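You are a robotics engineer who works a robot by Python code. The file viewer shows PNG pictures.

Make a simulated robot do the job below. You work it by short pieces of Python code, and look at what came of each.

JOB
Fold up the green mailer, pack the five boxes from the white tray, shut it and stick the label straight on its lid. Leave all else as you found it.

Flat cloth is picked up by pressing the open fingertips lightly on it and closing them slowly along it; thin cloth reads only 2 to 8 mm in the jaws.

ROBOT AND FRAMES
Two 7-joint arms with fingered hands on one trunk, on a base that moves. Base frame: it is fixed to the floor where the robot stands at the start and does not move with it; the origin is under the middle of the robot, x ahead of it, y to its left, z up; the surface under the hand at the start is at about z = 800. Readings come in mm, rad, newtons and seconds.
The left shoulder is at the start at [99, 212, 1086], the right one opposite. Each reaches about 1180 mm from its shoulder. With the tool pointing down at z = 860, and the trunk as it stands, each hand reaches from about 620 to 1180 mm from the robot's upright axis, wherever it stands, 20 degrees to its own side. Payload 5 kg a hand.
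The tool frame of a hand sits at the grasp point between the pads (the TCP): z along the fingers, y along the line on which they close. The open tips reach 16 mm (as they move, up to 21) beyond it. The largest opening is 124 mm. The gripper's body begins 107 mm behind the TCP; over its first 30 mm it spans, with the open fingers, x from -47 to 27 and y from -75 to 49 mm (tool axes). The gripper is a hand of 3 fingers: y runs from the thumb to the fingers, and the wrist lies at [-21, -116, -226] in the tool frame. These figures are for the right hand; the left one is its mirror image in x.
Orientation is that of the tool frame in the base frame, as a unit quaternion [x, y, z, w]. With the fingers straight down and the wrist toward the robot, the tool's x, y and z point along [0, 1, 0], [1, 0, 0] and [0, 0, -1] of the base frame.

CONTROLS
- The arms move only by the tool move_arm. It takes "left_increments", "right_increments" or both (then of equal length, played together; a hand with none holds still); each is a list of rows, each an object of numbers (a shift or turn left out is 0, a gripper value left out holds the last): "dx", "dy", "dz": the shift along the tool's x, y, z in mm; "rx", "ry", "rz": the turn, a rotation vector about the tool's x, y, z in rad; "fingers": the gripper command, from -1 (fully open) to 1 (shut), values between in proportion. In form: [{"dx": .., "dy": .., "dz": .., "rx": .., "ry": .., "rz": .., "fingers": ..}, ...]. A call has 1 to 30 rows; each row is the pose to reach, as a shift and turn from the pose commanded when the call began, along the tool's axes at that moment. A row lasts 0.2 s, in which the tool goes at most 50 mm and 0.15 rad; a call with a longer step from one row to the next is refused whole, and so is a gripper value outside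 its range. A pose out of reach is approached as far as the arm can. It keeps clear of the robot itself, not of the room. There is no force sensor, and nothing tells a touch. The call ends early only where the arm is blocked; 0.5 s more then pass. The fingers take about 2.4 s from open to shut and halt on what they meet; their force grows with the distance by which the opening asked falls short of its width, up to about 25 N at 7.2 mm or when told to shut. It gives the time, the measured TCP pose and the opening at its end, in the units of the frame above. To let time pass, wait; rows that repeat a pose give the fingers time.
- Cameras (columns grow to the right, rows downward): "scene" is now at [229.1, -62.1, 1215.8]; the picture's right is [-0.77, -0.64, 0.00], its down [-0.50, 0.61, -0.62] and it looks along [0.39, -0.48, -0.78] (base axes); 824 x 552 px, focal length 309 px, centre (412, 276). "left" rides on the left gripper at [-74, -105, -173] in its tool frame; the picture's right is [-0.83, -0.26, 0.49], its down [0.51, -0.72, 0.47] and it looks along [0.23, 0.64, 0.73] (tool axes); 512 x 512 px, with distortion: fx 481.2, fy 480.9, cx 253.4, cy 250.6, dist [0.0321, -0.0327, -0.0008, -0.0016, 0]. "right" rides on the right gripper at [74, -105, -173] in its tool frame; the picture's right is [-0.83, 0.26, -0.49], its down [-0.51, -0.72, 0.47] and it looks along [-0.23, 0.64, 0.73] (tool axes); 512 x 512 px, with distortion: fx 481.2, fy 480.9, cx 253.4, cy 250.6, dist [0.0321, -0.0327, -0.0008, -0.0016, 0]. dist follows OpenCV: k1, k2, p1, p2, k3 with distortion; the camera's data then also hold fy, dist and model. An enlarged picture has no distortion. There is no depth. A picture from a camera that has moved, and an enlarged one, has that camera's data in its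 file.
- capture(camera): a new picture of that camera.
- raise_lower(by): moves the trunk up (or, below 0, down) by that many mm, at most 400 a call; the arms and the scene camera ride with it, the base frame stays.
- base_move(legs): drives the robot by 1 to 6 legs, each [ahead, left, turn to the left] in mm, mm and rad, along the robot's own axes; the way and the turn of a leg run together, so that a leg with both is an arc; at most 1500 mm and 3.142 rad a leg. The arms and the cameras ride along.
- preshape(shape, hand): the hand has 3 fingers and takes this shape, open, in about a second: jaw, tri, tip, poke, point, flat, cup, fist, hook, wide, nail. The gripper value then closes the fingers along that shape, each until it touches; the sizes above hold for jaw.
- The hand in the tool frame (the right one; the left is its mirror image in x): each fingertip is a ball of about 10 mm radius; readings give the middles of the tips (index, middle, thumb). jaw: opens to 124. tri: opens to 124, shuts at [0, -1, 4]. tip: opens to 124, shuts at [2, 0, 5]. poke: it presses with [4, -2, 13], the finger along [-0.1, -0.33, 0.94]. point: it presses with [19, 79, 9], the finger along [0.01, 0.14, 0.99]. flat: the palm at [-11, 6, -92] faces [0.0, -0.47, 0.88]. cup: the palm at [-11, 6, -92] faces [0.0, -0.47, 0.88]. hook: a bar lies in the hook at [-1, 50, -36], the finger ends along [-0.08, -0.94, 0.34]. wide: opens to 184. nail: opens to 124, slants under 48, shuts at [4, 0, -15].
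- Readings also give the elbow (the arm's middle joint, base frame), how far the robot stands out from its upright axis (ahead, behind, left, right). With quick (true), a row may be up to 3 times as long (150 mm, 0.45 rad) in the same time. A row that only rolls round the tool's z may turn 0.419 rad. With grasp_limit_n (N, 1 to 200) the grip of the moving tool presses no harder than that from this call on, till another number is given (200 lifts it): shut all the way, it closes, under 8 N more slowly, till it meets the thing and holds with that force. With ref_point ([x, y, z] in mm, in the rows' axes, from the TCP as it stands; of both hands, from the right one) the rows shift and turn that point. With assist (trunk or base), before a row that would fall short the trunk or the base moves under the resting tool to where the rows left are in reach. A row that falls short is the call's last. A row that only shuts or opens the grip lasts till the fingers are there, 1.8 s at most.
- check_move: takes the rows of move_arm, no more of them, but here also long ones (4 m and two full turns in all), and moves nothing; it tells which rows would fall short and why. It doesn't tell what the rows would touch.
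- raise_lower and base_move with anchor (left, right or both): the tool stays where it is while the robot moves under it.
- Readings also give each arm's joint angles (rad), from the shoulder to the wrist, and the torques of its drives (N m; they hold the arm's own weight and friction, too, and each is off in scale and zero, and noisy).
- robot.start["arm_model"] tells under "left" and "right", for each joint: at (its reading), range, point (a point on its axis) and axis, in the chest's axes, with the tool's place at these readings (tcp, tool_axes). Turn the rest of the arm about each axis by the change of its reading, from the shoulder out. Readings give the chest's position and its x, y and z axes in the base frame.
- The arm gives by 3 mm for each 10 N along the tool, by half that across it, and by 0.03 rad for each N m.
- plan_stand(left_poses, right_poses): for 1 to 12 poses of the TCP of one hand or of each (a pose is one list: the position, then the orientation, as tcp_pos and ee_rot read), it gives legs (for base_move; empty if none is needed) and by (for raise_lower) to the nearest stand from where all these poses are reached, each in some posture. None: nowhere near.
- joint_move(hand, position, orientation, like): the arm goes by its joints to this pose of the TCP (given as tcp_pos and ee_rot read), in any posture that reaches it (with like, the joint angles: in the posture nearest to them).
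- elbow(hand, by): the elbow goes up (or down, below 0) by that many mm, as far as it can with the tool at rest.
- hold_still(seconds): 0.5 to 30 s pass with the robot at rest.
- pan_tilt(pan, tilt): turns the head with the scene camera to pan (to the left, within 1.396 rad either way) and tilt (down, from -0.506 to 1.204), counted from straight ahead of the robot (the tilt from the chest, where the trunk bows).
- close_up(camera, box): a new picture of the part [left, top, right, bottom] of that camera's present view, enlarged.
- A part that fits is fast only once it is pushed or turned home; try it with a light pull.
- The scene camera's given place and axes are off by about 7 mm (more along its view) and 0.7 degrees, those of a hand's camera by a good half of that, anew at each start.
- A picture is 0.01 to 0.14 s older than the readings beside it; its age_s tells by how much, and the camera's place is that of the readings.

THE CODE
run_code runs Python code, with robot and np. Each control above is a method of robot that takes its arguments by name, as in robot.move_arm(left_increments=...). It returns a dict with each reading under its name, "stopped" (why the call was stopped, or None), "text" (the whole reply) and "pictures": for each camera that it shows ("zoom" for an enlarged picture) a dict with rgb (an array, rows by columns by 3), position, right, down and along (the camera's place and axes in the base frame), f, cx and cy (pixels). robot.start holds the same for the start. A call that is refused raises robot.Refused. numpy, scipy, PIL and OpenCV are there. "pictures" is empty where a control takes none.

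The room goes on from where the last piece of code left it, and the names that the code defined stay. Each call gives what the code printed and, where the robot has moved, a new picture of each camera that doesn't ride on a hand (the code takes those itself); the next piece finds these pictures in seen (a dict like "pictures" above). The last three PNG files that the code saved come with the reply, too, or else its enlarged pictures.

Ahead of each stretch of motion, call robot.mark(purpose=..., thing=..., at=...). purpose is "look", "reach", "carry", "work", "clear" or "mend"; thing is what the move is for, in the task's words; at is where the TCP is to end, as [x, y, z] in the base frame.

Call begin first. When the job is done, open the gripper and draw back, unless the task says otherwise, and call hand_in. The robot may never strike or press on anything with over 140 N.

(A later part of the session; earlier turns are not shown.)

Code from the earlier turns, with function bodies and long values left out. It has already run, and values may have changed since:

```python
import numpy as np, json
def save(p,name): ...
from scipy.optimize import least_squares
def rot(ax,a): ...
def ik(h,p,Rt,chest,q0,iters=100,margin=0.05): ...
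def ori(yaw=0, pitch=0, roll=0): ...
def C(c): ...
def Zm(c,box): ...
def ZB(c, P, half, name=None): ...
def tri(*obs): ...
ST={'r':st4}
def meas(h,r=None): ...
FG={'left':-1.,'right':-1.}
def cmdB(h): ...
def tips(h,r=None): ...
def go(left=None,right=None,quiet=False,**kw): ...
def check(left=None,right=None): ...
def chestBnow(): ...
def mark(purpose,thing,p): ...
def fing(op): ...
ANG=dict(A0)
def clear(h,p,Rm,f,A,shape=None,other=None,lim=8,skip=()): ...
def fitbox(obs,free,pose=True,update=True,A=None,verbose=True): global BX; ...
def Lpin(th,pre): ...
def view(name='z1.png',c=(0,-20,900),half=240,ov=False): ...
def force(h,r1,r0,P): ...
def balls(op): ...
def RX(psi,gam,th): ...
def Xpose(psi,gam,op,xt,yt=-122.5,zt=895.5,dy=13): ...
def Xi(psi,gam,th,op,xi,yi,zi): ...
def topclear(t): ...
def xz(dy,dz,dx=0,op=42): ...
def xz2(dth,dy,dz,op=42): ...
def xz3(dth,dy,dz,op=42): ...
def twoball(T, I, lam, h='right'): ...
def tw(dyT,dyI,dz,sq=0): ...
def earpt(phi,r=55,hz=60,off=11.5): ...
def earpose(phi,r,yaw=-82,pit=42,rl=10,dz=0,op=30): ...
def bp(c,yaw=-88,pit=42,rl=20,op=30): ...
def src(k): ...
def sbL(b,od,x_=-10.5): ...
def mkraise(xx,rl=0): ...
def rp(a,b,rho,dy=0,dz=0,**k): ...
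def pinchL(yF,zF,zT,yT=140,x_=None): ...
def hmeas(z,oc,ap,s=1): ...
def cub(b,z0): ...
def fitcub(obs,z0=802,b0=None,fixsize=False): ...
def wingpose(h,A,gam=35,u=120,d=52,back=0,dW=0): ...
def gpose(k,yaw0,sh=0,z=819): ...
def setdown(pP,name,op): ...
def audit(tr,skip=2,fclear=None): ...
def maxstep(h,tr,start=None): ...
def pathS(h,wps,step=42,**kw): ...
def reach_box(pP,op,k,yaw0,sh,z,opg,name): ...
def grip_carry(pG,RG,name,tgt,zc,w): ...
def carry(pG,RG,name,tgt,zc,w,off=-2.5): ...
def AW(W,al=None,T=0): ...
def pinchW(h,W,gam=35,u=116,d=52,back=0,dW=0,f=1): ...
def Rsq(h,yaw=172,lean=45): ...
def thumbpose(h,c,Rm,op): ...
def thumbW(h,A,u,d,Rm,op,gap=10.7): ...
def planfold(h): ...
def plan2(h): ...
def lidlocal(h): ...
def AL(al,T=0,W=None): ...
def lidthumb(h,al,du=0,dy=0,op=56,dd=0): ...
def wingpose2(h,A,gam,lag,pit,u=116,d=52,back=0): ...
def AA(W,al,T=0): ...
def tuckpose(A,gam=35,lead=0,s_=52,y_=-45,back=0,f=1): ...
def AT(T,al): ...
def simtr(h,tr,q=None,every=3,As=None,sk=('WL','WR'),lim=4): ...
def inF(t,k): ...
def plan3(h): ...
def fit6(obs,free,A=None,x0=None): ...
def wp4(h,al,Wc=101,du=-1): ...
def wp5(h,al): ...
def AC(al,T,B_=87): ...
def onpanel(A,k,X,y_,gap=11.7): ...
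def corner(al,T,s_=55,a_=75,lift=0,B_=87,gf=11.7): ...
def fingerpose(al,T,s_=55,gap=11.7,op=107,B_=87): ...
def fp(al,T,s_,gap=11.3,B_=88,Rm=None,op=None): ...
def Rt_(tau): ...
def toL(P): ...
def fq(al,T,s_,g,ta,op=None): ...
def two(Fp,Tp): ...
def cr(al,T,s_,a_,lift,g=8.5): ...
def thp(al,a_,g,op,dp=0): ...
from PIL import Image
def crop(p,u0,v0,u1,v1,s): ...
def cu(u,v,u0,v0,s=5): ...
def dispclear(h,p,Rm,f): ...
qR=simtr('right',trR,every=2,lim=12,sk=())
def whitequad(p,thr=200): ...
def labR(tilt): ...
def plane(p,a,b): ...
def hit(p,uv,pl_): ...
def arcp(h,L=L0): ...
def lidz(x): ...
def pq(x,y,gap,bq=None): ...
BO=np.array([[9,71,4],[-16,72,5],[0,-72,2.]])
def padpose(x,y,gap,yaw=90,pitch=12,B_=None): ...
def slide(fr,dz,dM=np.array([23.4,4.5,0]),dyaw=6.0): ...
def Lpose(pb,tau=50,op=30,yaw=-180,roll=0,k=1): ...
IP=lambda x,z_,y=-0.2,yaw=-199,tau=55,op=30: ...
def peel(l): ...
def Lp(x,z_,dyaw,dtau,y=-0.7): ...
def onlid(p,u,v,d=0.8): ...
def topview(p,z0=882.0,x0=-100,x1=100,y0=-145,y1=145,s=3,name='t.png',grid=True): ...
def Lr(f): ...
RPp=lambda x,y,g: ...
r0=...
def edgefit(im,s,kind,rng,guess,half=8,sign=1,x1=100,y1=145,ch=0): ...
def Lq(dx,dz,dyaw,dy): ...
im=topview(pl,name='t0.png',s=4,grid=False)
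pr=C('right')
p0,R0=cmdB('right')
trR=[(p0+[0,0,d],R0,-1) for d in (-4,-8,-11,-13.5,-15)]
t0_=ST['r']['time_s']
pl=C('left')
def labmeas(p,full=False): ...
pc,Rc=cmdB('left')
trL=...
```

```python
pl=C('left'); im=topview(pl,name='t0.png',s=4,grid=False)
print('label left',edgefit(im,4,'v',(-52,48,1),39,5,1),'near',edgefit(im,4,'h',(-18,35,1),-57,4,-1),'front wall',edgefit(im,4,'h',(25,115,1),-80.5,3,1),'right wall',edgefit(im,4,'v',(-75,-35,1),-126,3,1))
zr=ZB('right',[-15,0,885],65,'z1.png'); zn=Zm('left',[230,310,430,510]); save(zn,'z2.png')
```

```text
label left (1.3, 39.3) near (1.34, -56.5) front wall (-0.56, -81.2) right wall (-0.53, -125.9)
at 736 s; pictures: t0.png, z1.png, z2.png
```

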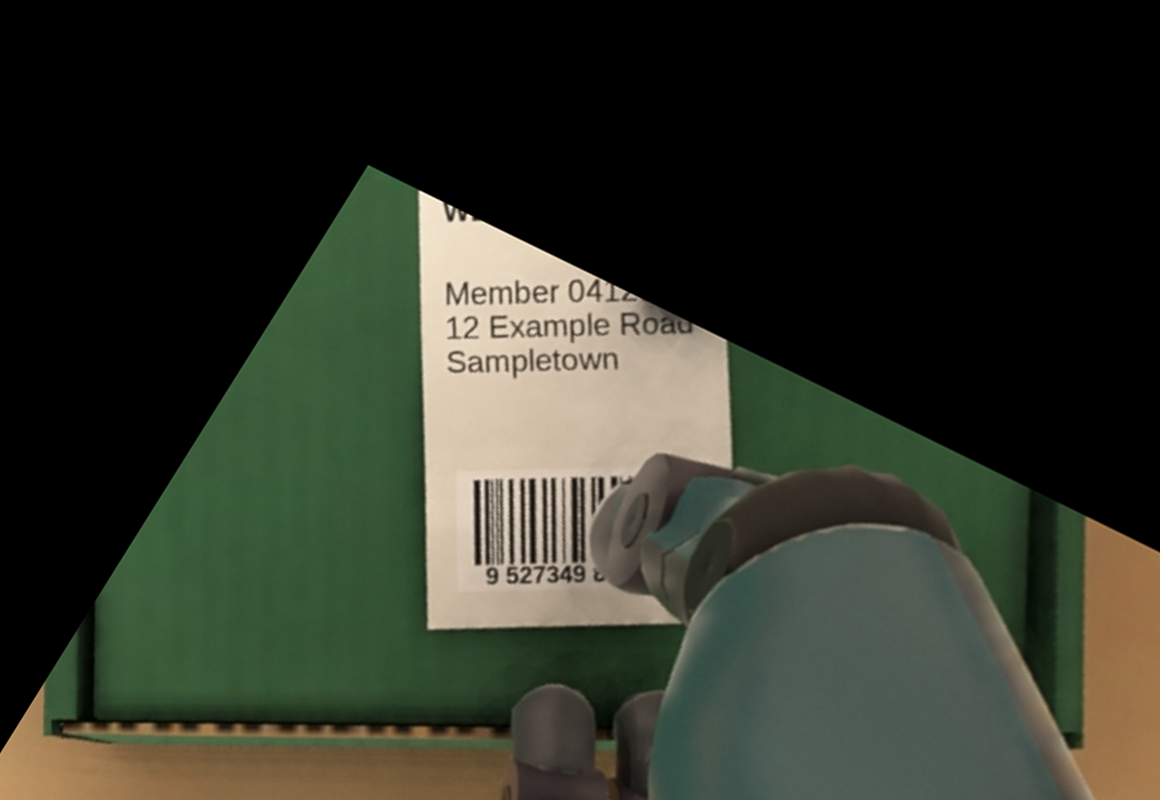

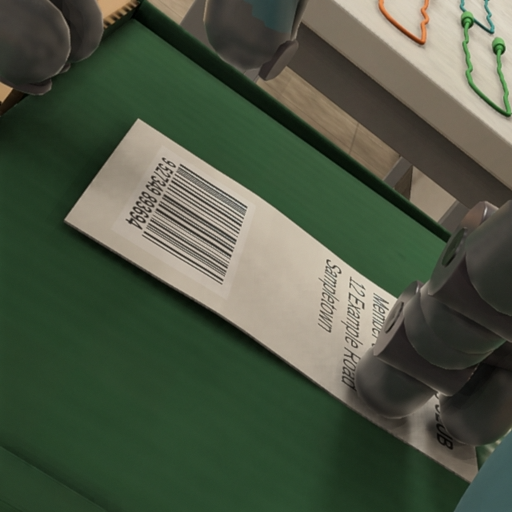

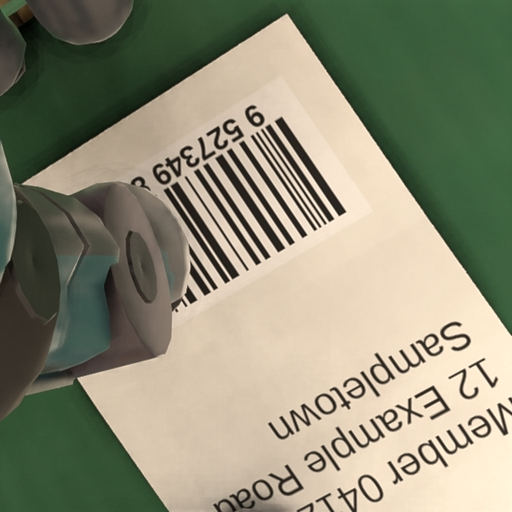

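```python
for nm,a,b in [('nearL',(139,118),(287,14)),('nearR',(66,219),(22,179)),('bar farL',(246,207),(344,211)),('bar nearL',(183,166),(281,118)),('S',(331,262),(459,329)),('n',(323,329),(273,432))]:
    X,e=tri((zr,*a),(zn,*b)); print(nm,X,e,'above lid',round(X[2]-lidz(X[0]),1))
# plan: left hand away; right hand closes and rubs far -> near on the middle, then back along the edges
RL_=ori(-165,-30,0)
trL=pathS('left',[(cmdB('left')[0]+[-2,15,35],None,fing(40)),((-45,130,985),ori(-175,-35,0),fing(90)),((0,270,1000),RL_,-1)],step=38)
print(len(trL),maxstep('left',trL)); simtr('left',trL,every=4,lim=10,sk=())
def rub(x,g,op,y=1.5,yaw=90):
    b=balls(op)+[[0,0,0],[0,0,0],[0,0,0]]
    def mk(v): return ori(yaw,v[0],v[1])
    def res(v):
        q=b@mk(v).T; h=q[:,2]-q[:,0]*0.035; return h[1:]-h[0]
    v=least_squares(res,[0,0]).x; Rm=mk(v); q=b@Rm.T
    return np.array([x,y,lidz(x+q[0,0])+12.4-q[0,2]+g]),Rm,fing(op)
for k in [(39,0,2),(-45,0,2),(-45,0,36),(50,0,36)]:
    t=rub(*k); print(k,t[0].round(1),(t[0]+balls(k[2])@t[1].T).round(1).tolist(),ik('right',t[0],t[1],chestBnow(),qR,100,0.02)[0].round(2))
```

```text
nearL [-57.8  38.1 882.5] [0.7, 0.7] above lid 3.6
nearR [-56.6 -26.7 877.2] [0.9, 0.9] above lid -1.7
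bar farL [-21.5  26.8 883.9] [0.6, 0.6] above lid 3.8
bar nearL [-41.6  26.4 883.1] [0.4, 0.4] above lid 3.7
S [  7.6  32.5 883.2] [0.6, 0.6] above lid 2.0
n [  8.7  -8.8 883. ] [0.7, 0.7] above lid 1.8
12 (np.float64(36.9467867928651), 0.04646464096910162)
l 0 [ 1.99  0.54 -1.83  2.13 -1.71  1.36  1.6 ] 0.0 {}
l 4 [ 2.05  0.7  -1.79  2.17 -1.6   1.39  1.53] 0.0 {}
l 8 [ 2.08  0.91 -1.79  2.11 -1.5   1.43  1.38] 0.0 {}
l 11 [ 2.09  1.02 -1.79  2.01 -1.44  1.48  1.26] 0.001 {}
(39, 0, 2) [ 39.    1.5 898.9] [[30.9, 13.0, 894.4], [55.2, 13.1, 895.2], [39.2, -10.0, 894.7]] [ 1.76  0.67 -1.64  1.73 -1.36  0.8   2.42]
(-45, 0, 2) [-45.    1.5 895.9] [[-53.1, 13.0, 891.4], [-28.8, 13.1, 892.3], [-44.8, -10.0, 891.7]] [ 1.78  0.75 -1.71  1.96 -1.52  0.73  2.62]
(-45, 0, 36) [-45.    1.5 895.9] [[-53.1, 29.8, 891.4], [-28.8, 30.0, 892.3], [-44.8, -27.1, 891.7]] [ 1.79  0.74 -1.72  1.96 -1.54  0.75  2.65]
(50, 0, 36) [ 50.    1.5 899.2] [[41.9, 29.8, 894.7], [66.2, 30.0, 895.6], [50.2, -27.1, 895.0]] [ 1.78  0.65 -1.65  1.7  -1.36  0.82  2.42]
at 736 s; pictures: none, as the robot has not moved
```

```python
p0,R0=cmdB('right'); yl=lambda x:0.6+0.023*x
s0=(p0+[0,0,14],R0,-1)
t1=padpose(38,-14,22,90,3)
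tA=rub(39,12,2,yl(39))
trR=[(p0+[0,0,6],R0,-1),s0]+pathS('right',[(t1[0],t1[1],fing(112)),(np.array([39,-32,922.]),tA[1],fing(55)),tA],step=22,rstep=0.1,start=s0)
print(len(trR),maxstep('right',trR))
for i,t in enumerate(trR): 
    c=clear('right',*t,ANG,other=trL[min(i,len(trL)-1)],lim=8); c2=clear('right',t[0],t[1],max(-1,t[2]-0.2),ANG,lim=6)
    if c or c2: print(i,round((1-t[2])*62),c,c2)
n=max(len(trL),len(trR)); ck=check(left=trL+[trL[-1]]*(n-len(trL)),right=trR+[trR[-1]]*(n-len(trR)))
```

```text
17 (np.float64(15.330150855279468), 0.09822441604555404)
0 124 {'i2-lid': -2, 'm2-lid': -2} {'i2-lid': -2, 'm2-lid': -2}
1 124 {'i2-lid': 6, 'm2-lid': 6} {}
check 17 every row is in reach
left fingertips at the last pose, as now bent (base frame): [[536.0, -71.0, 983.0], [534.0, -95.0, 984.0], [575.0, -81.0, 1008.0]]
right fingertips at the last pose, as now bent (base frame): [[520.0, -283.0, 910.0], [544.0, -284.0, 912.0], [486.0, -417.0, 907.0]]
at 736 s; pictures: scene
```

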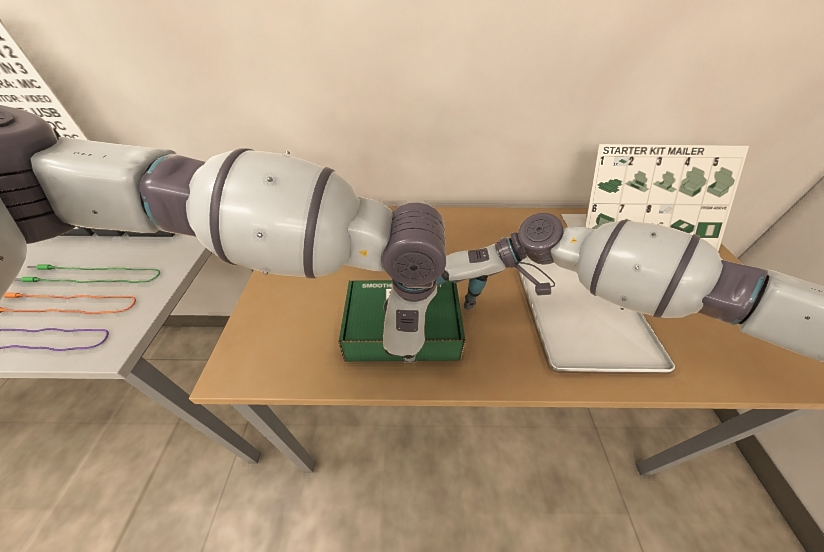

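```python
mark('reach','label',trR[-1][0]); go(left=trL,right=trR); r0=ST['r']
zs0_=view('z1.png',(0,0,870),130); topview(zs0_,name='t1.png')
tr=[rub(39,g,2,yl(39)) for g in (6,1,-3,-6,-7.5)]+[rub(x,-7.5,2,yl(x)) for x in (35,29,22,14)]
mark('work','label',tr[-1][0]); go(right=tr); print(force('right',ST['r'],r0,tr[-1][0])[0],ST['r']['right_fingertips'])
zs=view('z1.png',(0,0,870),130); topview(zs,name='t2.png'); pr=C('right'); save(pr,'r.png')
Image.open('t1.png').save('t1.png'); Image.open('t2.png').save('t2.png')
```

```text
L tcp [7.000e-01 2.705e+02 9.992e+02] err [ 0.7  0.5 -0.8] rot err [-0.002  0.004 -0.005] open 119.0 elbow [-269.  598. 1312.]
   tips [[-59.2, 264.0, 959.9], [-52.6, 240.7, 959.8], [64.2, 286.1, 1033.1]] q [2.091, 1.021, -1.794, 2.0, -1.442, 1.475, 1.246]
R tcp [ 38.9   1.9 911.2] err [-0.1  0.4  0.3] rot err [-0.001 -0.008 -0.004] open 0.1 elbow [-189. -488. 1215.]
   tips [[30.9, 9.2, 906.4], [53.7, 4.4, 907.4], [39.7, -2.9, 907.6]] q [1.806, 0.67, -1.674, 1.751, -1.344, 0.78, 2.433]
R tcp [ 15.1   1.9 898.3] err [1.1 0.9 7.8] rot err [ 0.003 -0.009 -0.002] open 0.1 elbow [-197. -498. 1215.]
   tips [[5.6, 8.2, 893.0], [30.3, 5.4, 894.9], [17.4, -2.0, 896.1]] q [1.803, 0.693, -1.71, 1.808, -1.389, 0.733, 2.475]
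[ -3.3   0.2 -12.8] [[9.8, 6.0, 5.1], [-15.0, 3.4, 4.4], [-2.2, -4.0, 2.1]]
at 744 s; pictures: scene, r.png, t1.png, t2.png
```

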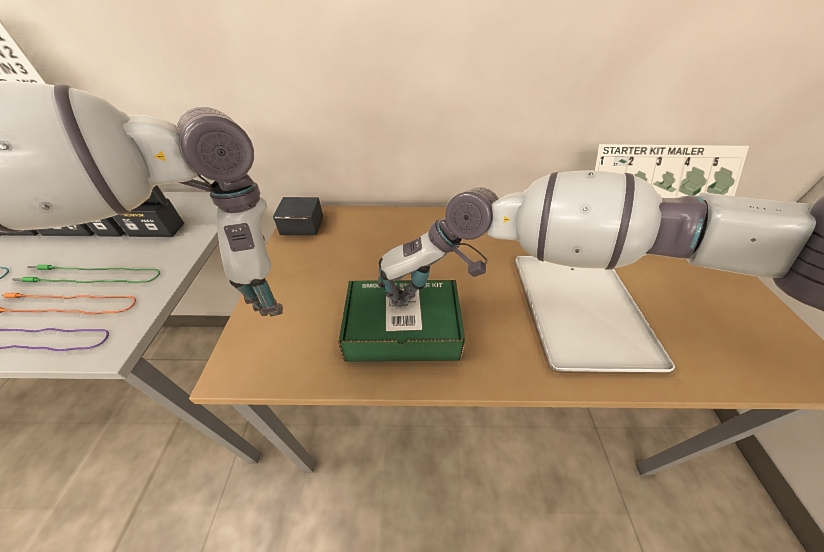

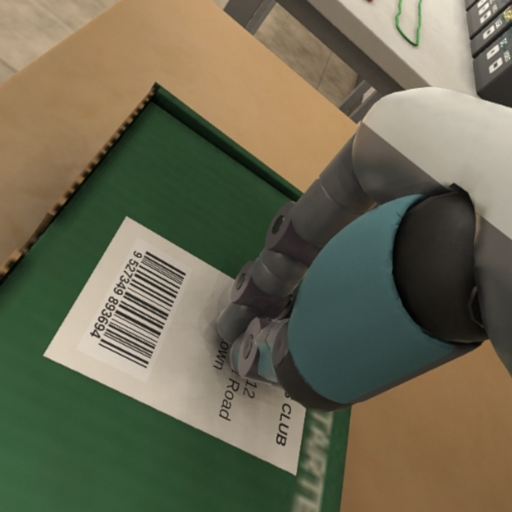

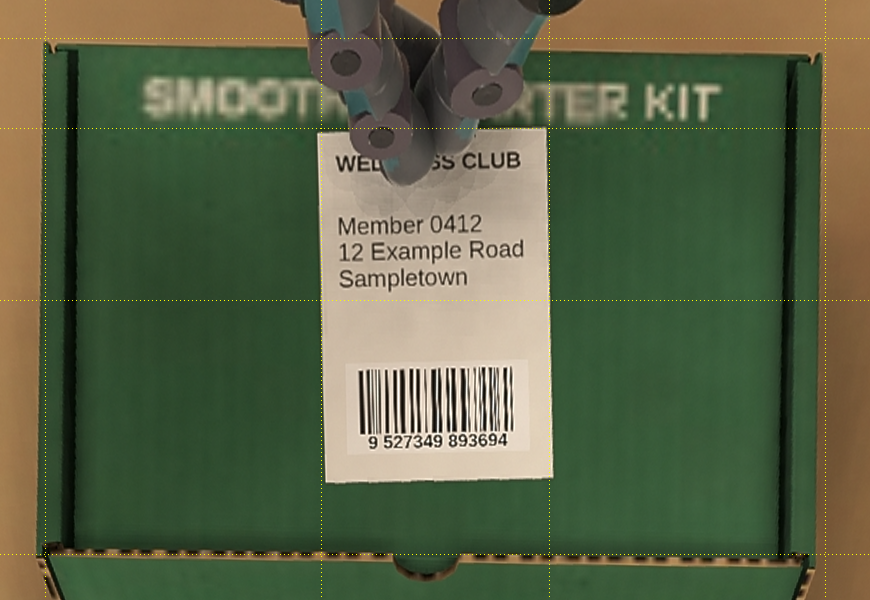

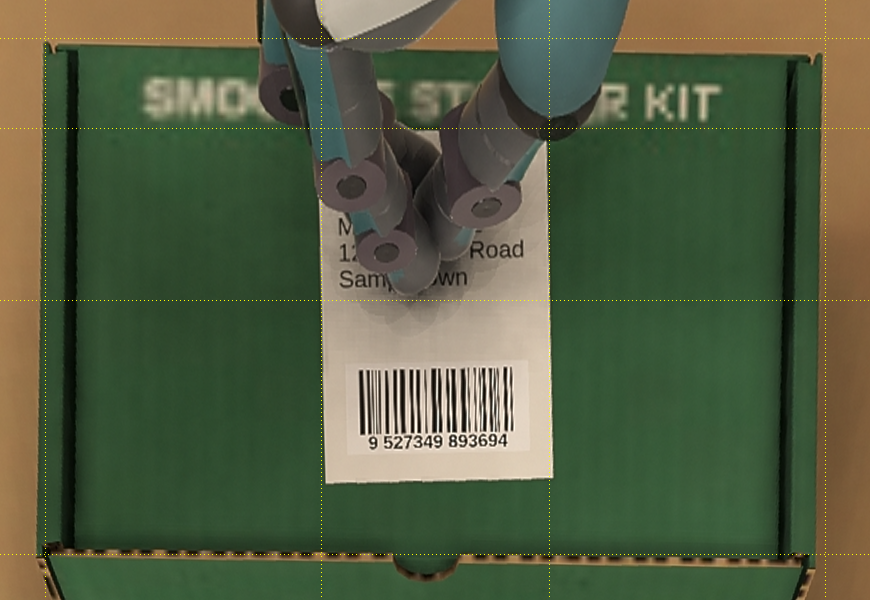

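```python
def gg(x): return np.interp(x,[-50,40],[-6.3,-7.5])
tr=[rub(x,gg(x),2,yl(x),yw) for x,yw in [(8,90),(-2,89),(-12,88),(-22,87),(-32,86),(-41,85),(-46,85)]]
tr+=[rub(-47,gg(-47)+1.5,13,yl(-47),85)]*1
xs=[-46,-40,-30,-19,-8,3,14,25,35,41]; tr+=[rub(x,gg(x),13,yl(x),np.interp(x,[-47,41],[85,103])) for x in xs]
mark('work','label',tr[-1][0]); print(maxstep('right',tr)); go(right=tr); print(force('right',ST['r'],r0,tr[-1][0])[0],ST['r']['right_fingertips'])
zs=view('z1.png',(0,0,870),130); topview(zs,name='t2.png'); pr=C('right'); save(pr,'r.png')
```

```text
(np.float64(11.005472371399646), 0.039300156019917265)
R tcp [ 36.    3.5 899.8] err [-5.   2.   8.4] rot err [-0.011  0.003 -0.006] open 11.0 elbow [-178. -465. 1210.]
   tips [[23.8, 17.0, 894.9], [48.6, 23.0, 895.8], [39.3, -12.4, 895.6]] q [1.784, 0.613, -1.658, 1.649, -1.21, 0.925, 2.143]
[  5.2  -1.2 -13.9] [[9.2, 15.7, 4.8], [-16.3, 16.2, 5.0], [0.5, -16.3, 3.9]]
at 748 s; pictures: scene, z1.png, t2.png, r.png
```

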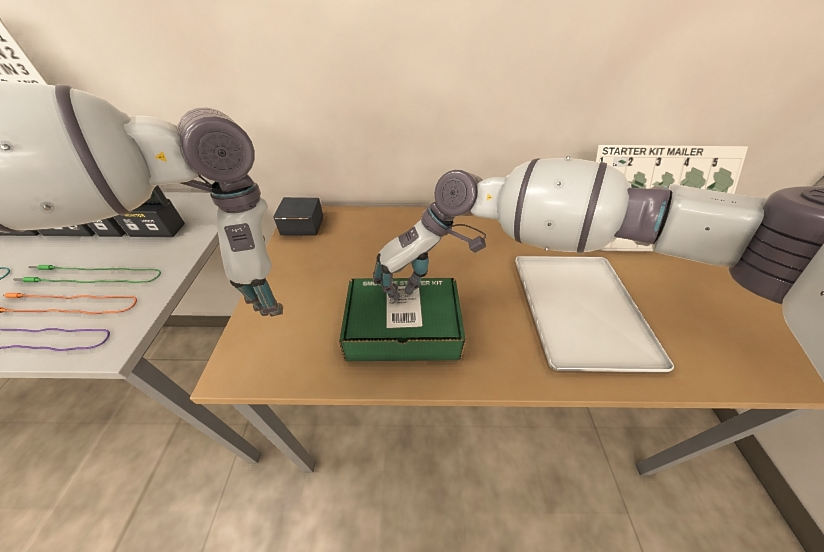

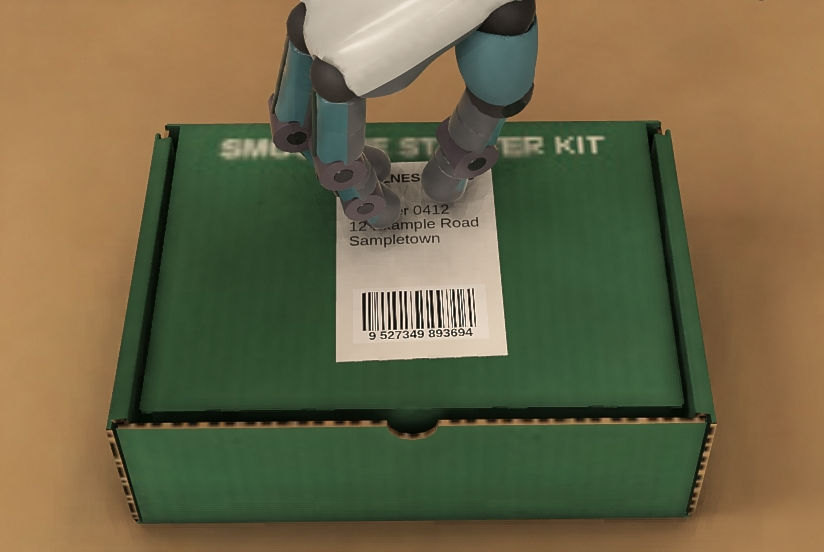

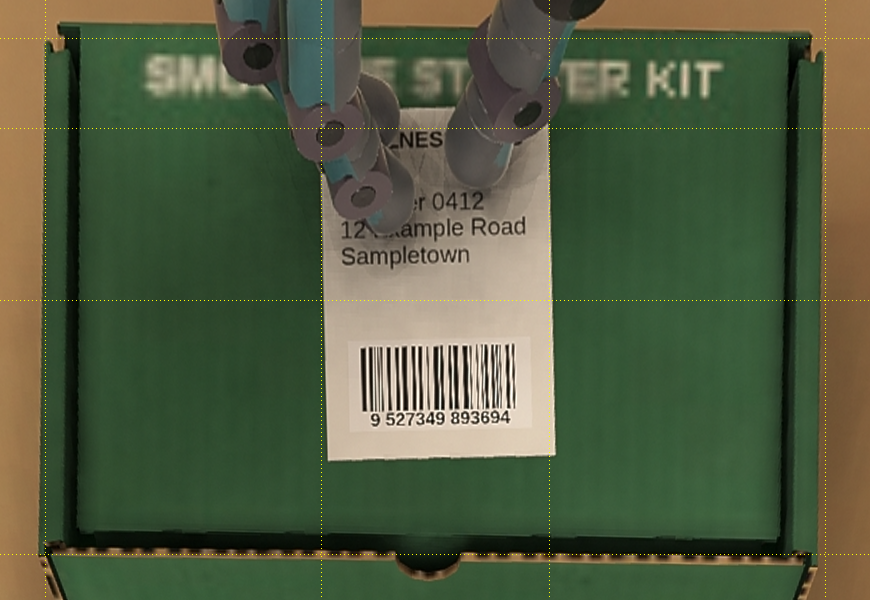

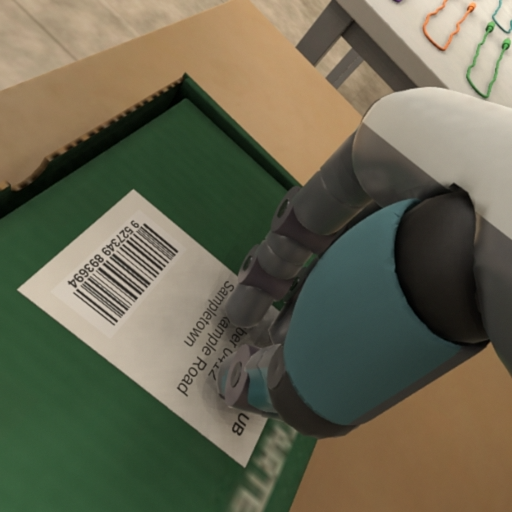

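```python
tr=[rub(38,-3,13,yl(41),103),rub(38,2,13,yl(41),103),rub(40,6,22,yl(41),104),rub(43,8,31,yl(41),105),rub(45,7,40,yl(41),105)]
mark('work','label',tr[-1][0]); go(right=tr); r0=ST['r']
zs=view('z1.png',(0,0,870),130); topview(zs,name='t2.png'); pr=C('right'); save(pr,'r.png')
```

```text
R tcp [ 44.8   2.2 908.6] err [-0.2  0.6  2.5] rot err [-0.001 -0.002 -0.003] open 35.3 elbow [-171. -460. 1212.]
   tips [[29.0, 28.4, 903.2], [52.8, 35.0, 904.1], [52.4, -27.6, 903.8]] q [1.794, 0.602, -1.648, 1.632, -1.196, 0.963, 2.103]
at 750 s; pictures: scene, z1.png, t2.png, r.png
```

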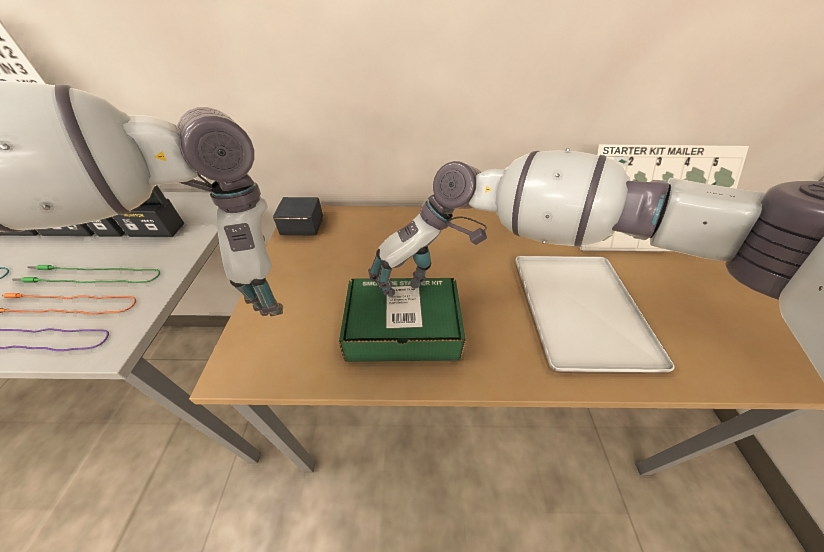

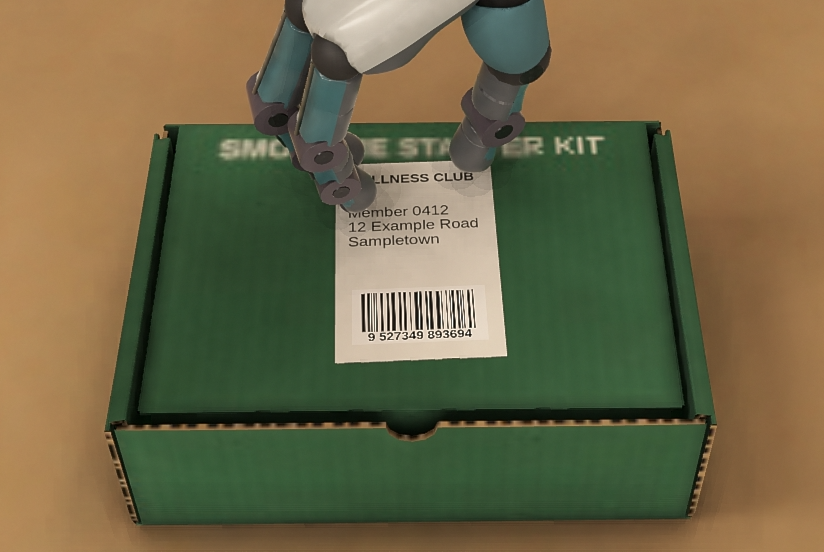

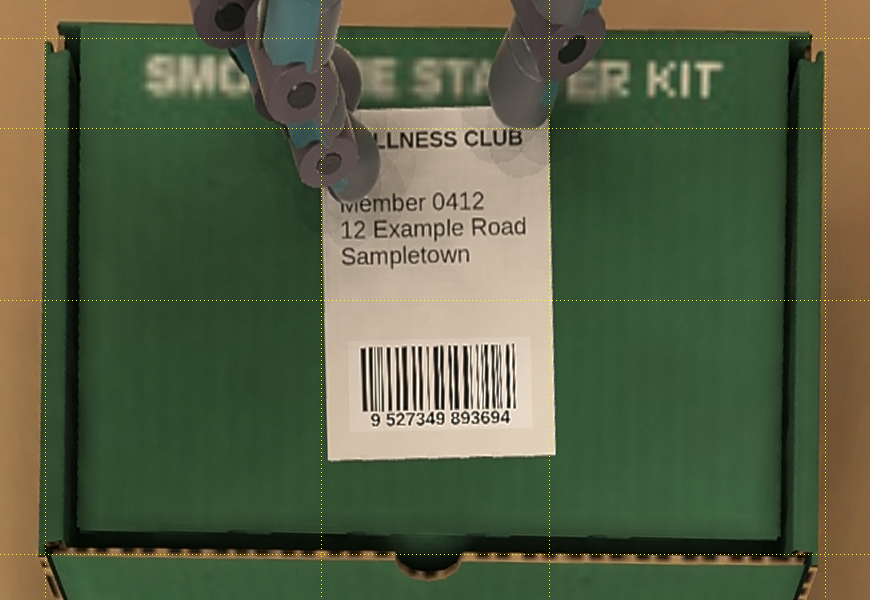

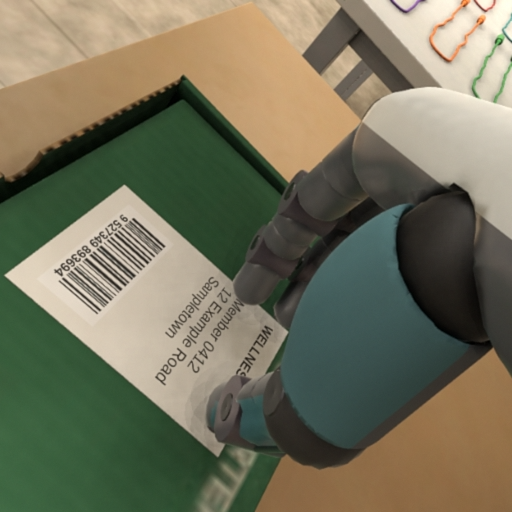

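```python
y3=lambda x: yl(x)-np.interp(x,[-49,48],[1.2,3.0])
tr=[rub(48,g,40,y3(48),105) for g in (2,-3,-6.5,-8)]
xs=[45,39,30,20,10,0,-10,-20,-30,-39,-46,-50]; tr+=[rub(x,gg(x)-0.5,40,y3(x),np.interp(x,[-50,45],[85,105])) for x in xs]
mark('work','label',tr[-1][0]); print(maxstep('right',tr)); go(right=tr); print(force('right',ST['r'],r0,tr[-1][0])[0],ST['r']['right_fingertips'])
zs=view('z1.png',(0,0,870),130); topview(zs,name='t2.png'); pr=C('right'); save(pr,'r.png')
```

```text
(np.float64(10.002430407959961), 0.03676944250662941)
R tcp [-4.870e+01 -7.000e-01  8.961e+02] err [1.3 1.1 7.2] rot err [-0.013 -0.007  0.003] open 39.5 elbow [-207. -517. 1236.]
   tips [[-54.7, 29.3, 890.6], [-30.8, 26.7, 891.8], [-50.5, -30.3, 892.9]] q [1.869, 0.74, -1.815, 2.005, -1.632, 0.674, 2.824]
[ -1.8   5.1 -18.4] [[8.8, 29.3, 5.3], [-15.3, 28.7, 5.5], [-0.5, -29.7, 2.9]]
at 753 s; pictures: scene, z1.png, t2.png, r.png
```

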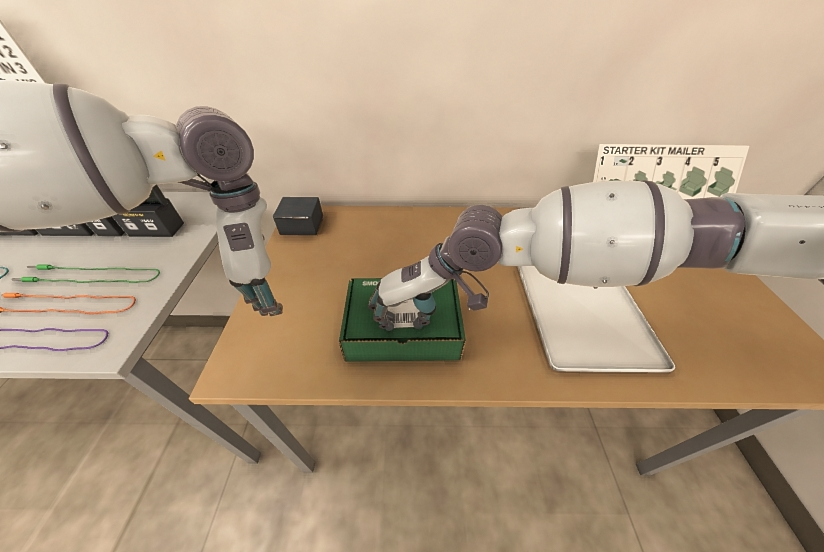

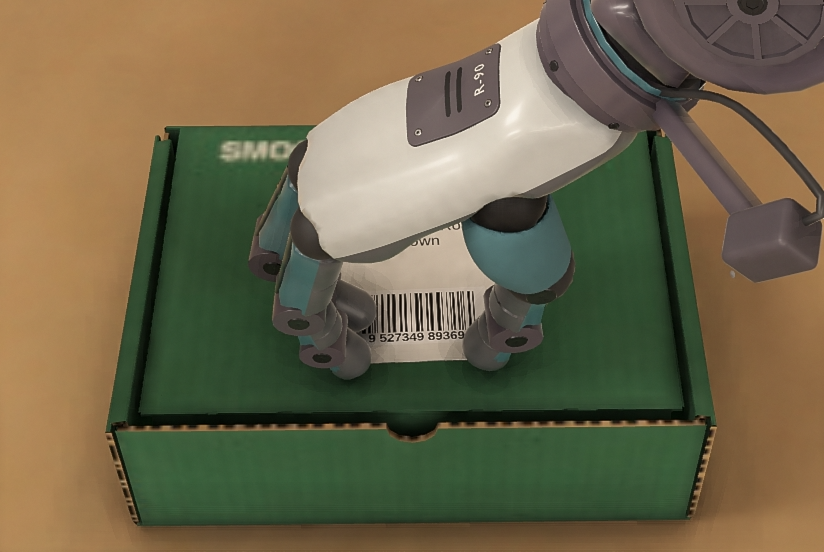

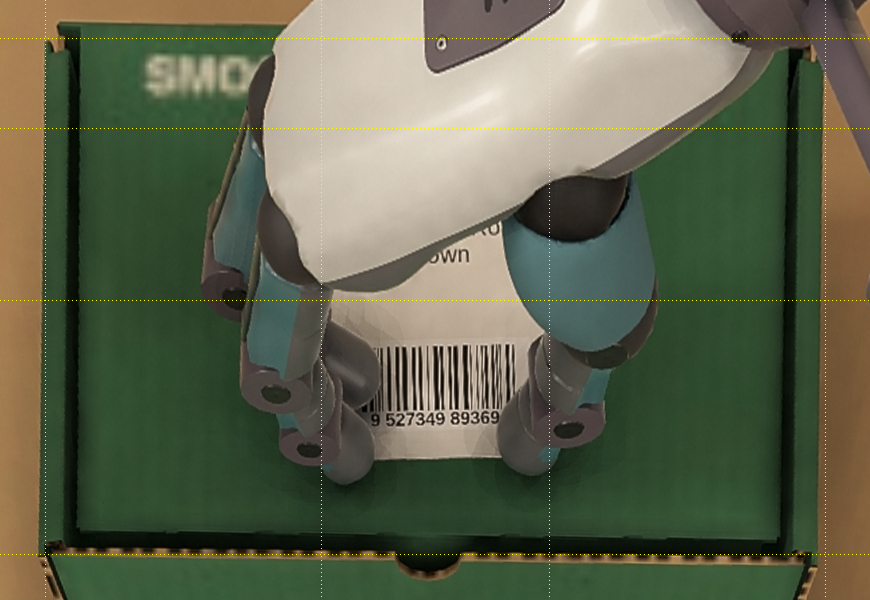

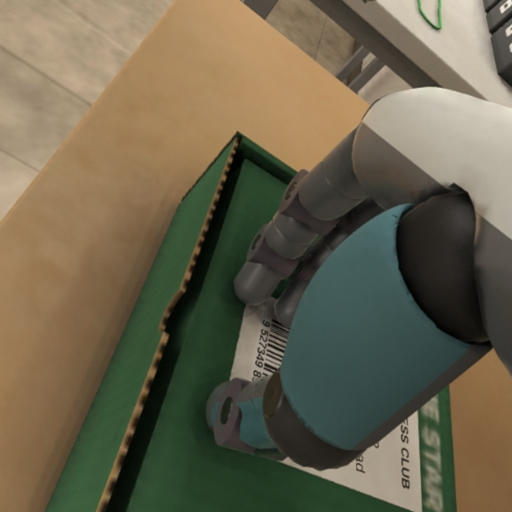

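```python
obs=[(zs,'SL',(-85.3,209.5),(106,433)),(zs,'SL',(-85.3,128.5),(134,524)),(zs,'SR',(-85.3,-209.5),(717,424)),(zs,'SR',(-85.3,-128.5),(692,515)),(zs,'SL',(85.3,209.5),(155,135)),(zs,'B',(166,125.5),(165,127)),(zs,'lid',(332.5,117.8),(139,413)),(zs,'lid',(332.5,-117.8),(684,406))]
A_=dict(ANG,B=83,lid=98.5); fitbox(obs,['B','lid'],A=A_); print('alpha',ANG['B']+ANG['lid']-90)
RB=ori(87,0,10); bq=balls(40)@RB.T; print(bq.round(1),RB[:,2].round(2))
p0,R0=cmdB('right'); f40=fing(40)
trR=[(p0+[0,0,6],R0,f40),(p0+[0,0,14],R0,f40)]+pathS('right',[((0,0,928),None,f40),((95,0,928),RB,f40),((122,0,905),RB,f40),((120,0,874),RB,f40),((112,0,872),RB,f40)],step=30,start=(p0+[0,0,14],R0,f40))
RF_=ori(-180,-30,0); bl=(BO*[-1,1,1])@RF_.T; pF=np.array([-96.5,30,848])-bl[:2].mean(0); print(pF.round(1),(pF+bl).round(1))
trL=pathS('left',[((-30,190,985),None,-1),(pF+[-14,25,55],RF_,-1),(pF+[-10,2,8],RF_,-1),(pF,RF_,-1)],step=28)
n=max(len(trL),len(trR)); trL=[cmdB('left')+(-1,)]*(n-len(trL))+trL if len(trL)<n else trL; trR+= [trR[-1]]*(n-len(trR)); print(n,maxstep('left',trL),maxstep('right',trR))
for i,(a,b) in enumerate(zip(trL,trR)):
    c1=clear('left',*a,ANG,other=b,lim=12); c2=clear('right',*b,ANG,lim=8)
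    if c1 or c2: print(i,c1,c2)
simtr('left',trL,every=6,lim=-5); simtr('right',trR,every=6,lim=-5); ck=check(left=trL,right=trR)
```

```text
pose [-0.9  1.6] -0.51 from start [24.4  9.5] 1.42 {'B': 84.8, 'lid': 96.4} res [1.3 1.5 1.8 1.2 1.1 0.5 0.3 0.1]
alpha 91.167864245065
[[ -7.4  30.6  -3.2]
 [ 16.5  29.6  -7.7]
 [ -2.2 -30.6  -3.5]] [-0.17  0.01 -0.98]
[-36.8  33.5 887.6] [[-96.3  42.5 848.7]
 [-96.7  17.5 847.3]
 [ 26.5  33.5 921.9]]
12 (np.float64(30.143747084629826), 0.0527338197750294) (np.float64(30.811052725976108), 0.0695256879627279)
0 {} {'i2-lid': 0, 'm2-lid': 0, 't2-lid': 0}
1 {} {'i2-lid': 8}
10 {'i2-F': 10, 'm2-F': 10} {'i1-B': 5, 'i2-B': 2, 't2-B': 8, 'i1-lid': 5, 'i2-lid': 3}
11 {'i1-F': 7, 'i2-F': 1, 'm1-F': 11, 'm2-F': 1, 'i2-T': 11, 'm2-T': 11} {'i1-B': 5, 'i2-B': 2, 't2-B': 8, 'i1-lid': 5, 'i2-lid': 3}
l 0 [ 2.09  1.01 -1.79  2.02 -1.45  1.47  1.28] 0.001 {}
l 6 [ 2.03  0.73 -1.8   2.09 -1.5   1.4   1.45] 0.0 {}
l 11 [ 1.93  0.57 -1.84  1.97 -1.6   1.33  1.42] 0.0 {}
r 0 [ 1.86  0.75 -1.81  2.01 -1.62  0.66  2.81] 0.0 {}
r 6 [ 1.85  0.57 -1.68  1.53 -1.14  0.94  2.41] 0.0 {}
r 11 [ 1.77  0.49 -1.67  1.33 -1.08  0.99  2.27] 0.0 {}
check 12 every row is in reach
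left fingertips at the last pose, as now bent (base frame): [[392.0, -266.0, 848.0], [385.0, -289.0, 848.0], [507.0, -312.0, 921.0]]
right fingertips at the last pose, as now bent (base frame): [[578.0, -339.0, 870.0], [600.0, -348.0, 866.0], [565.0, -398.0, 871.0]]
at 753 s; pictures: scene
```

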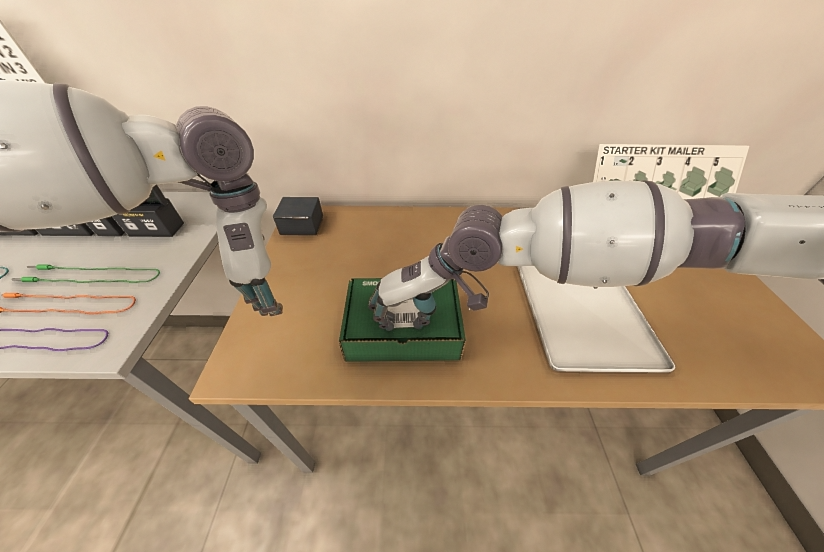

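```python
RB=ori(82,0,10); print((balls(40)@RB.T).round(1))
trR=[(p0+[0,0,6],R0,f40),(p0+[0,0,14],R0,f40)]+pathS('right',[((0,0,928),None,f40),((95,0,928),RB,f40),((122,0,905),RB,f40),((120,0,874),RB,f40),((112,0,872),RB,f40)],step=30,start=(p0+[0,0,14],R0,f40))
n=max(len(trL),len(trR)); trR+=[trR[-1]]*(n-len(trR)); trL+=[trL[-1]]*(n-len(trL))
mark('mend','green mailer rear wall',trR[-1][0]); ok=go(left=trL,right=trR); r0=ST['r']
if ok:
    tr=[(np.array([x,0,872.]),RB,f40) for x in (108,104,100.5,97.5,95)]
    mark('mend','green mailer rear wall',tr[-1][0]); go(right=tr); print(force('right',ST['r'],r0,tr[-1][0])[0],force('left',ST['r'],r0,pF)[0],ST['r']['right_fingertips'])
zs=view('z1.png',(0,0,870),130); pl=C('left'); save(pl,'l.png'); pr=C('right'); save(pr,'r.png')
```

```text
[[ -4.7  31.2  -3.2]
 [ 19.   28.   -7.7]
 [ -4.9 -30.3  -3.5]]
L tcp [-35.6  33.3 886.7] err [ 1.3 -0.2 -0.9] rot err [ 0.001  0.005 -0.001] open 119.0 elbow [-137.  432. 1257.]
   tips [[-95.2, 42.4, 847.5], [-94.8, 18.2, 847.4], [29.8, 32.1, 920.5]] q [1.93, 0.574, -1.838, 1.974, -1.593, 1.339, 1.414]
R tcp [1.128e+02 1.000e-01 8.742e+02] err [0.8 0.1 2.2] rot err [-0.003 -0.006 -0.007] open 40.1 elbow [-148. -427. 1198.]
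   tips [[107.6, 30.5, 870.4], [131.0, 26.4, 866.2], [107.2, -31.1, 870.7]] q [1.773, 0.517, -1.662, 1.384, -1.141, 0.932, 2.398]
R tcp [9.690e+01 6.000e-01 8.748e+02] err [1.9 0.6 2.8] rot err [-0.003 -0.004 -0.007] open 40.5 elbow [-156. -438. 1197.]
   tips [[92.6, 31.5, 870.8], [115.1, 26.9, 866.7], [92.6, -29.8, 871.8]] q [1.777, 0.539, -1.672, 1.44, -1.162, 0.909, 2.431]
[-4.6  1.6 -1.3] [ 4.6 -0.8 -2.1] [[8.0, 30.0, 5.3], [-15.3, 28.7, 5.5], [-0.7, -30.7, 3.0]]
at 758 s; pictures: scene, z1.png, l.png, r.png
```

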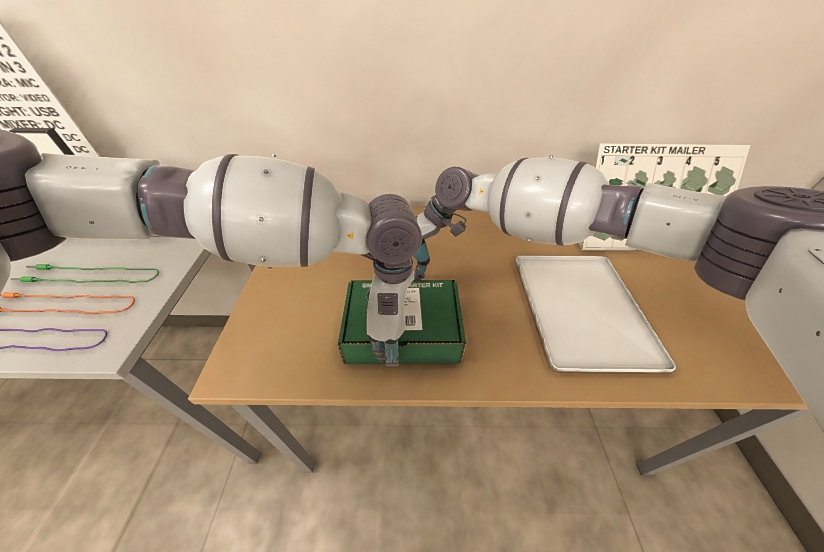

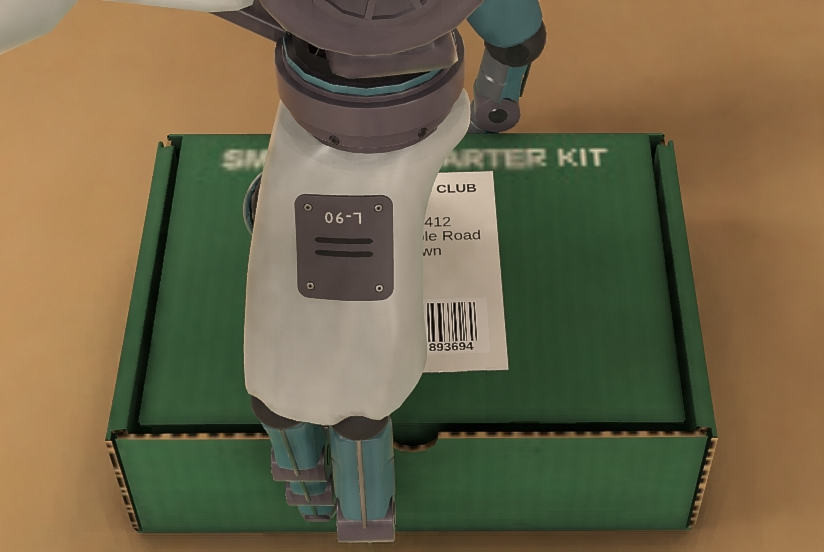

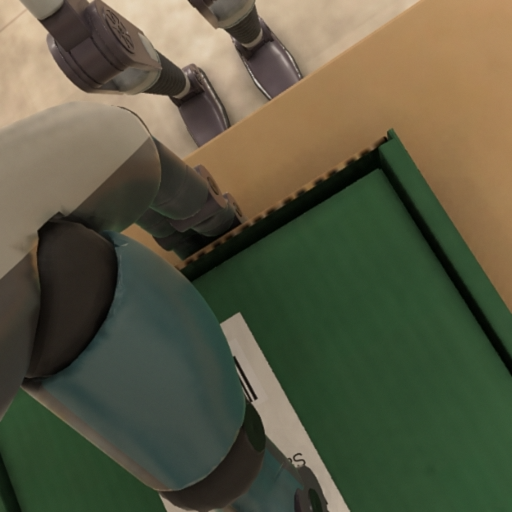

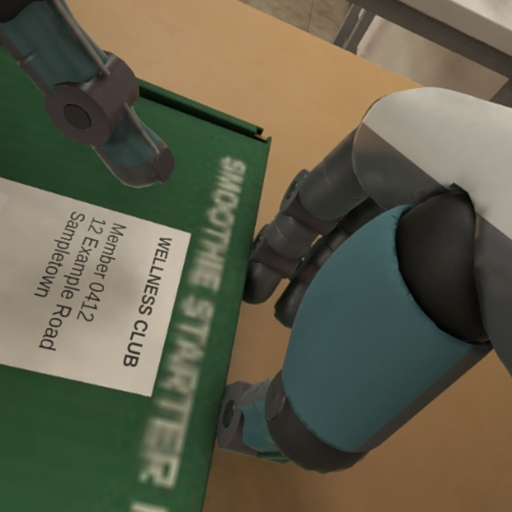

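```python
print(ST['r']['left_fingertips'],tips('left').round(1),meas('left')[0].round(1))
obs=[(zs,'SL',(-85.3,209.5),(106,440)),(zs,'SL',(-85.3,128.5),(134,530)),(zs,'SR',(-85.3,-209.5),(718,438)),(zs,'SR',(-85.3,-128.5),(694,527)),(zs,'SL',(85.3,209.5),(157,143)),(zs,'SR',(85.3,-209.5),(672,142)),(zs,'B',(166,125.5),(168,135)),(zs,'B',(166,-125.5),(664,135)),(zs,'lid',(332.5,117.8),(140,423)),(zs,'lid',(332.5,-117.8),(685,422))]
F_,A_=fitbox(obs,['B','lid'],A=ANG,update=False); print('alpha',A_['B']+A_['lid']-90)
z=Zm('left',[290,100,440,250]); save(z,'z1.png'); z=Zm('right',[200,85,300,185]); save(z,'z2.png'); z=ZB('scene',[-85,0,875],40,'z3.png')
```

```text
[[-8.3, 72.6, 3.4], [14.8, 73.1, 5.6], [1.1, -73.5, 3.0]] [[-100.4   43.1  848.2]
 [ -99.8   20.   846.1]
 [  26.7   33.3  920.2]] [-38.8  34.6 886.8]
pose [-7.3 -0.1] -0.68 from start [17.1  9.2] 0.75 {'B': 85.9, 'lid': 95.2} res [1.  1.8 1.6 1.8 2.1 0.7 0.2 0.5 1.  0.4]
alpha 91.04284173979096
at 758 s; pictures: z1.png, z2.png, z3.png
```

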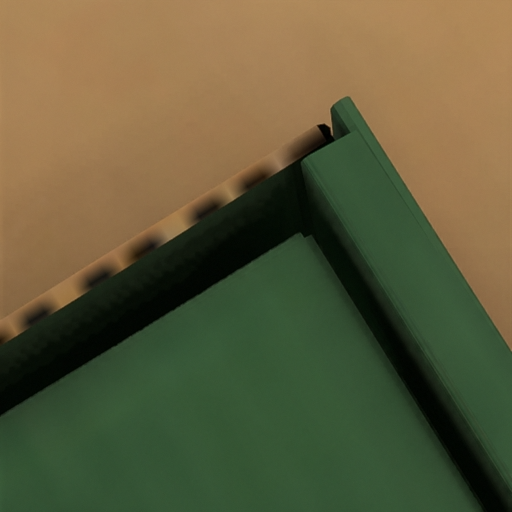

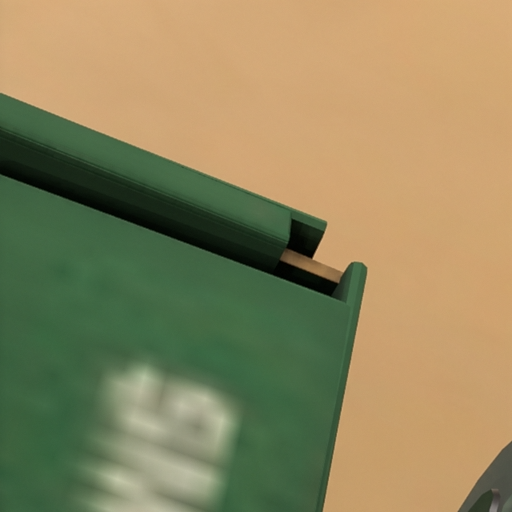

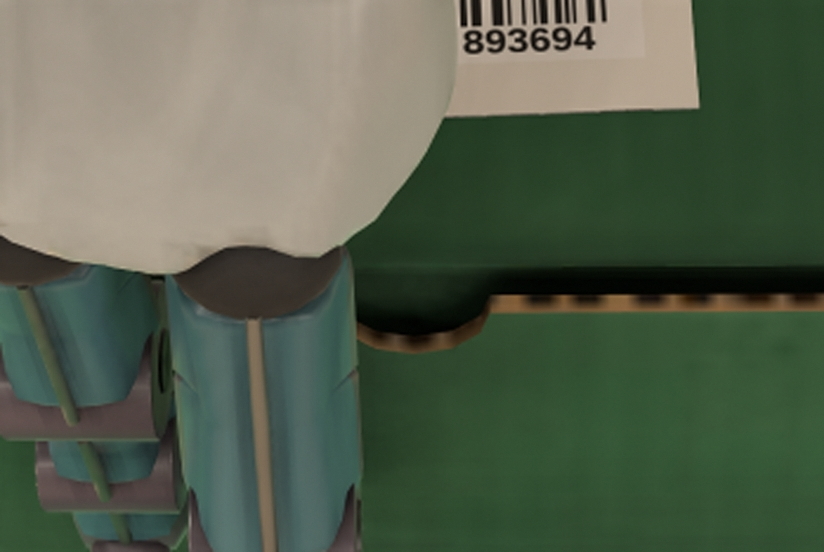

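```python
pLc,RLc=cmdB('left')
ks=[(93.5,1),(92,2),(90.5,3),(89.3,4)]
trR=[(np.array([x,0,872.]),RB,f40) for x,_ in ks]; trL=[(pLc+[d,0,0],RLc,-1) for _,d in ks]
mark('mend','green mailer rear wall',trR[-1][0]); go(left=trL,right=trR); print(force('right',ST['r'],r0,trR[-1][0])[0],force('left',ST['r'],r0,pF)[0],ST['r']['right_fingertips'])
zs=view('z1.png',(0,0,870),130); z=Zm('left',[290,100,440,250]); save(z,'z2.png'); z=Zm('right',[200,85,300,185]); save(z,'z3.png')
```

```text
L tcp [-36.5  33.9 885.5] err [-3.7  0.4 -2.1] rot err [ 0.001  0.014 -0.005] open 116.4 elbow [-139.  431. 1252.]
   tips [[-97.7, 41.8, 847.1], [-98.5, 18.4, 845.4], [29.1, 32.4, 918.7]] q [1.929, 0.574, -1.836, 1.967, -1.581, 1.342, 1.4]
R tcp [ 92.7  -0.9 874.1] err [ 3.4 -0.9  2.1] rot err [-0.005 -0.006 -0.007] open 40.4 elbow [-157. -443. 1195.]
   tips [[87.8, 29.3, 870.4], [110.9, 25.4, 866.0], [87.3, -32.8, 869.4]] q [1.778, 0.546, -1.676, 1.457, -1.168, 0.902, 2.438]
[-8.4  2.3 -0.1] [ 9.2 -1.6 -2. ] [[8.5, 29.2, 5.1], [-15.3, 28.7, 5.5], [-0.1, -32.3, 4.9]]
at 760 s; pictures: scene, z1.png, z2.png, z3.png
```

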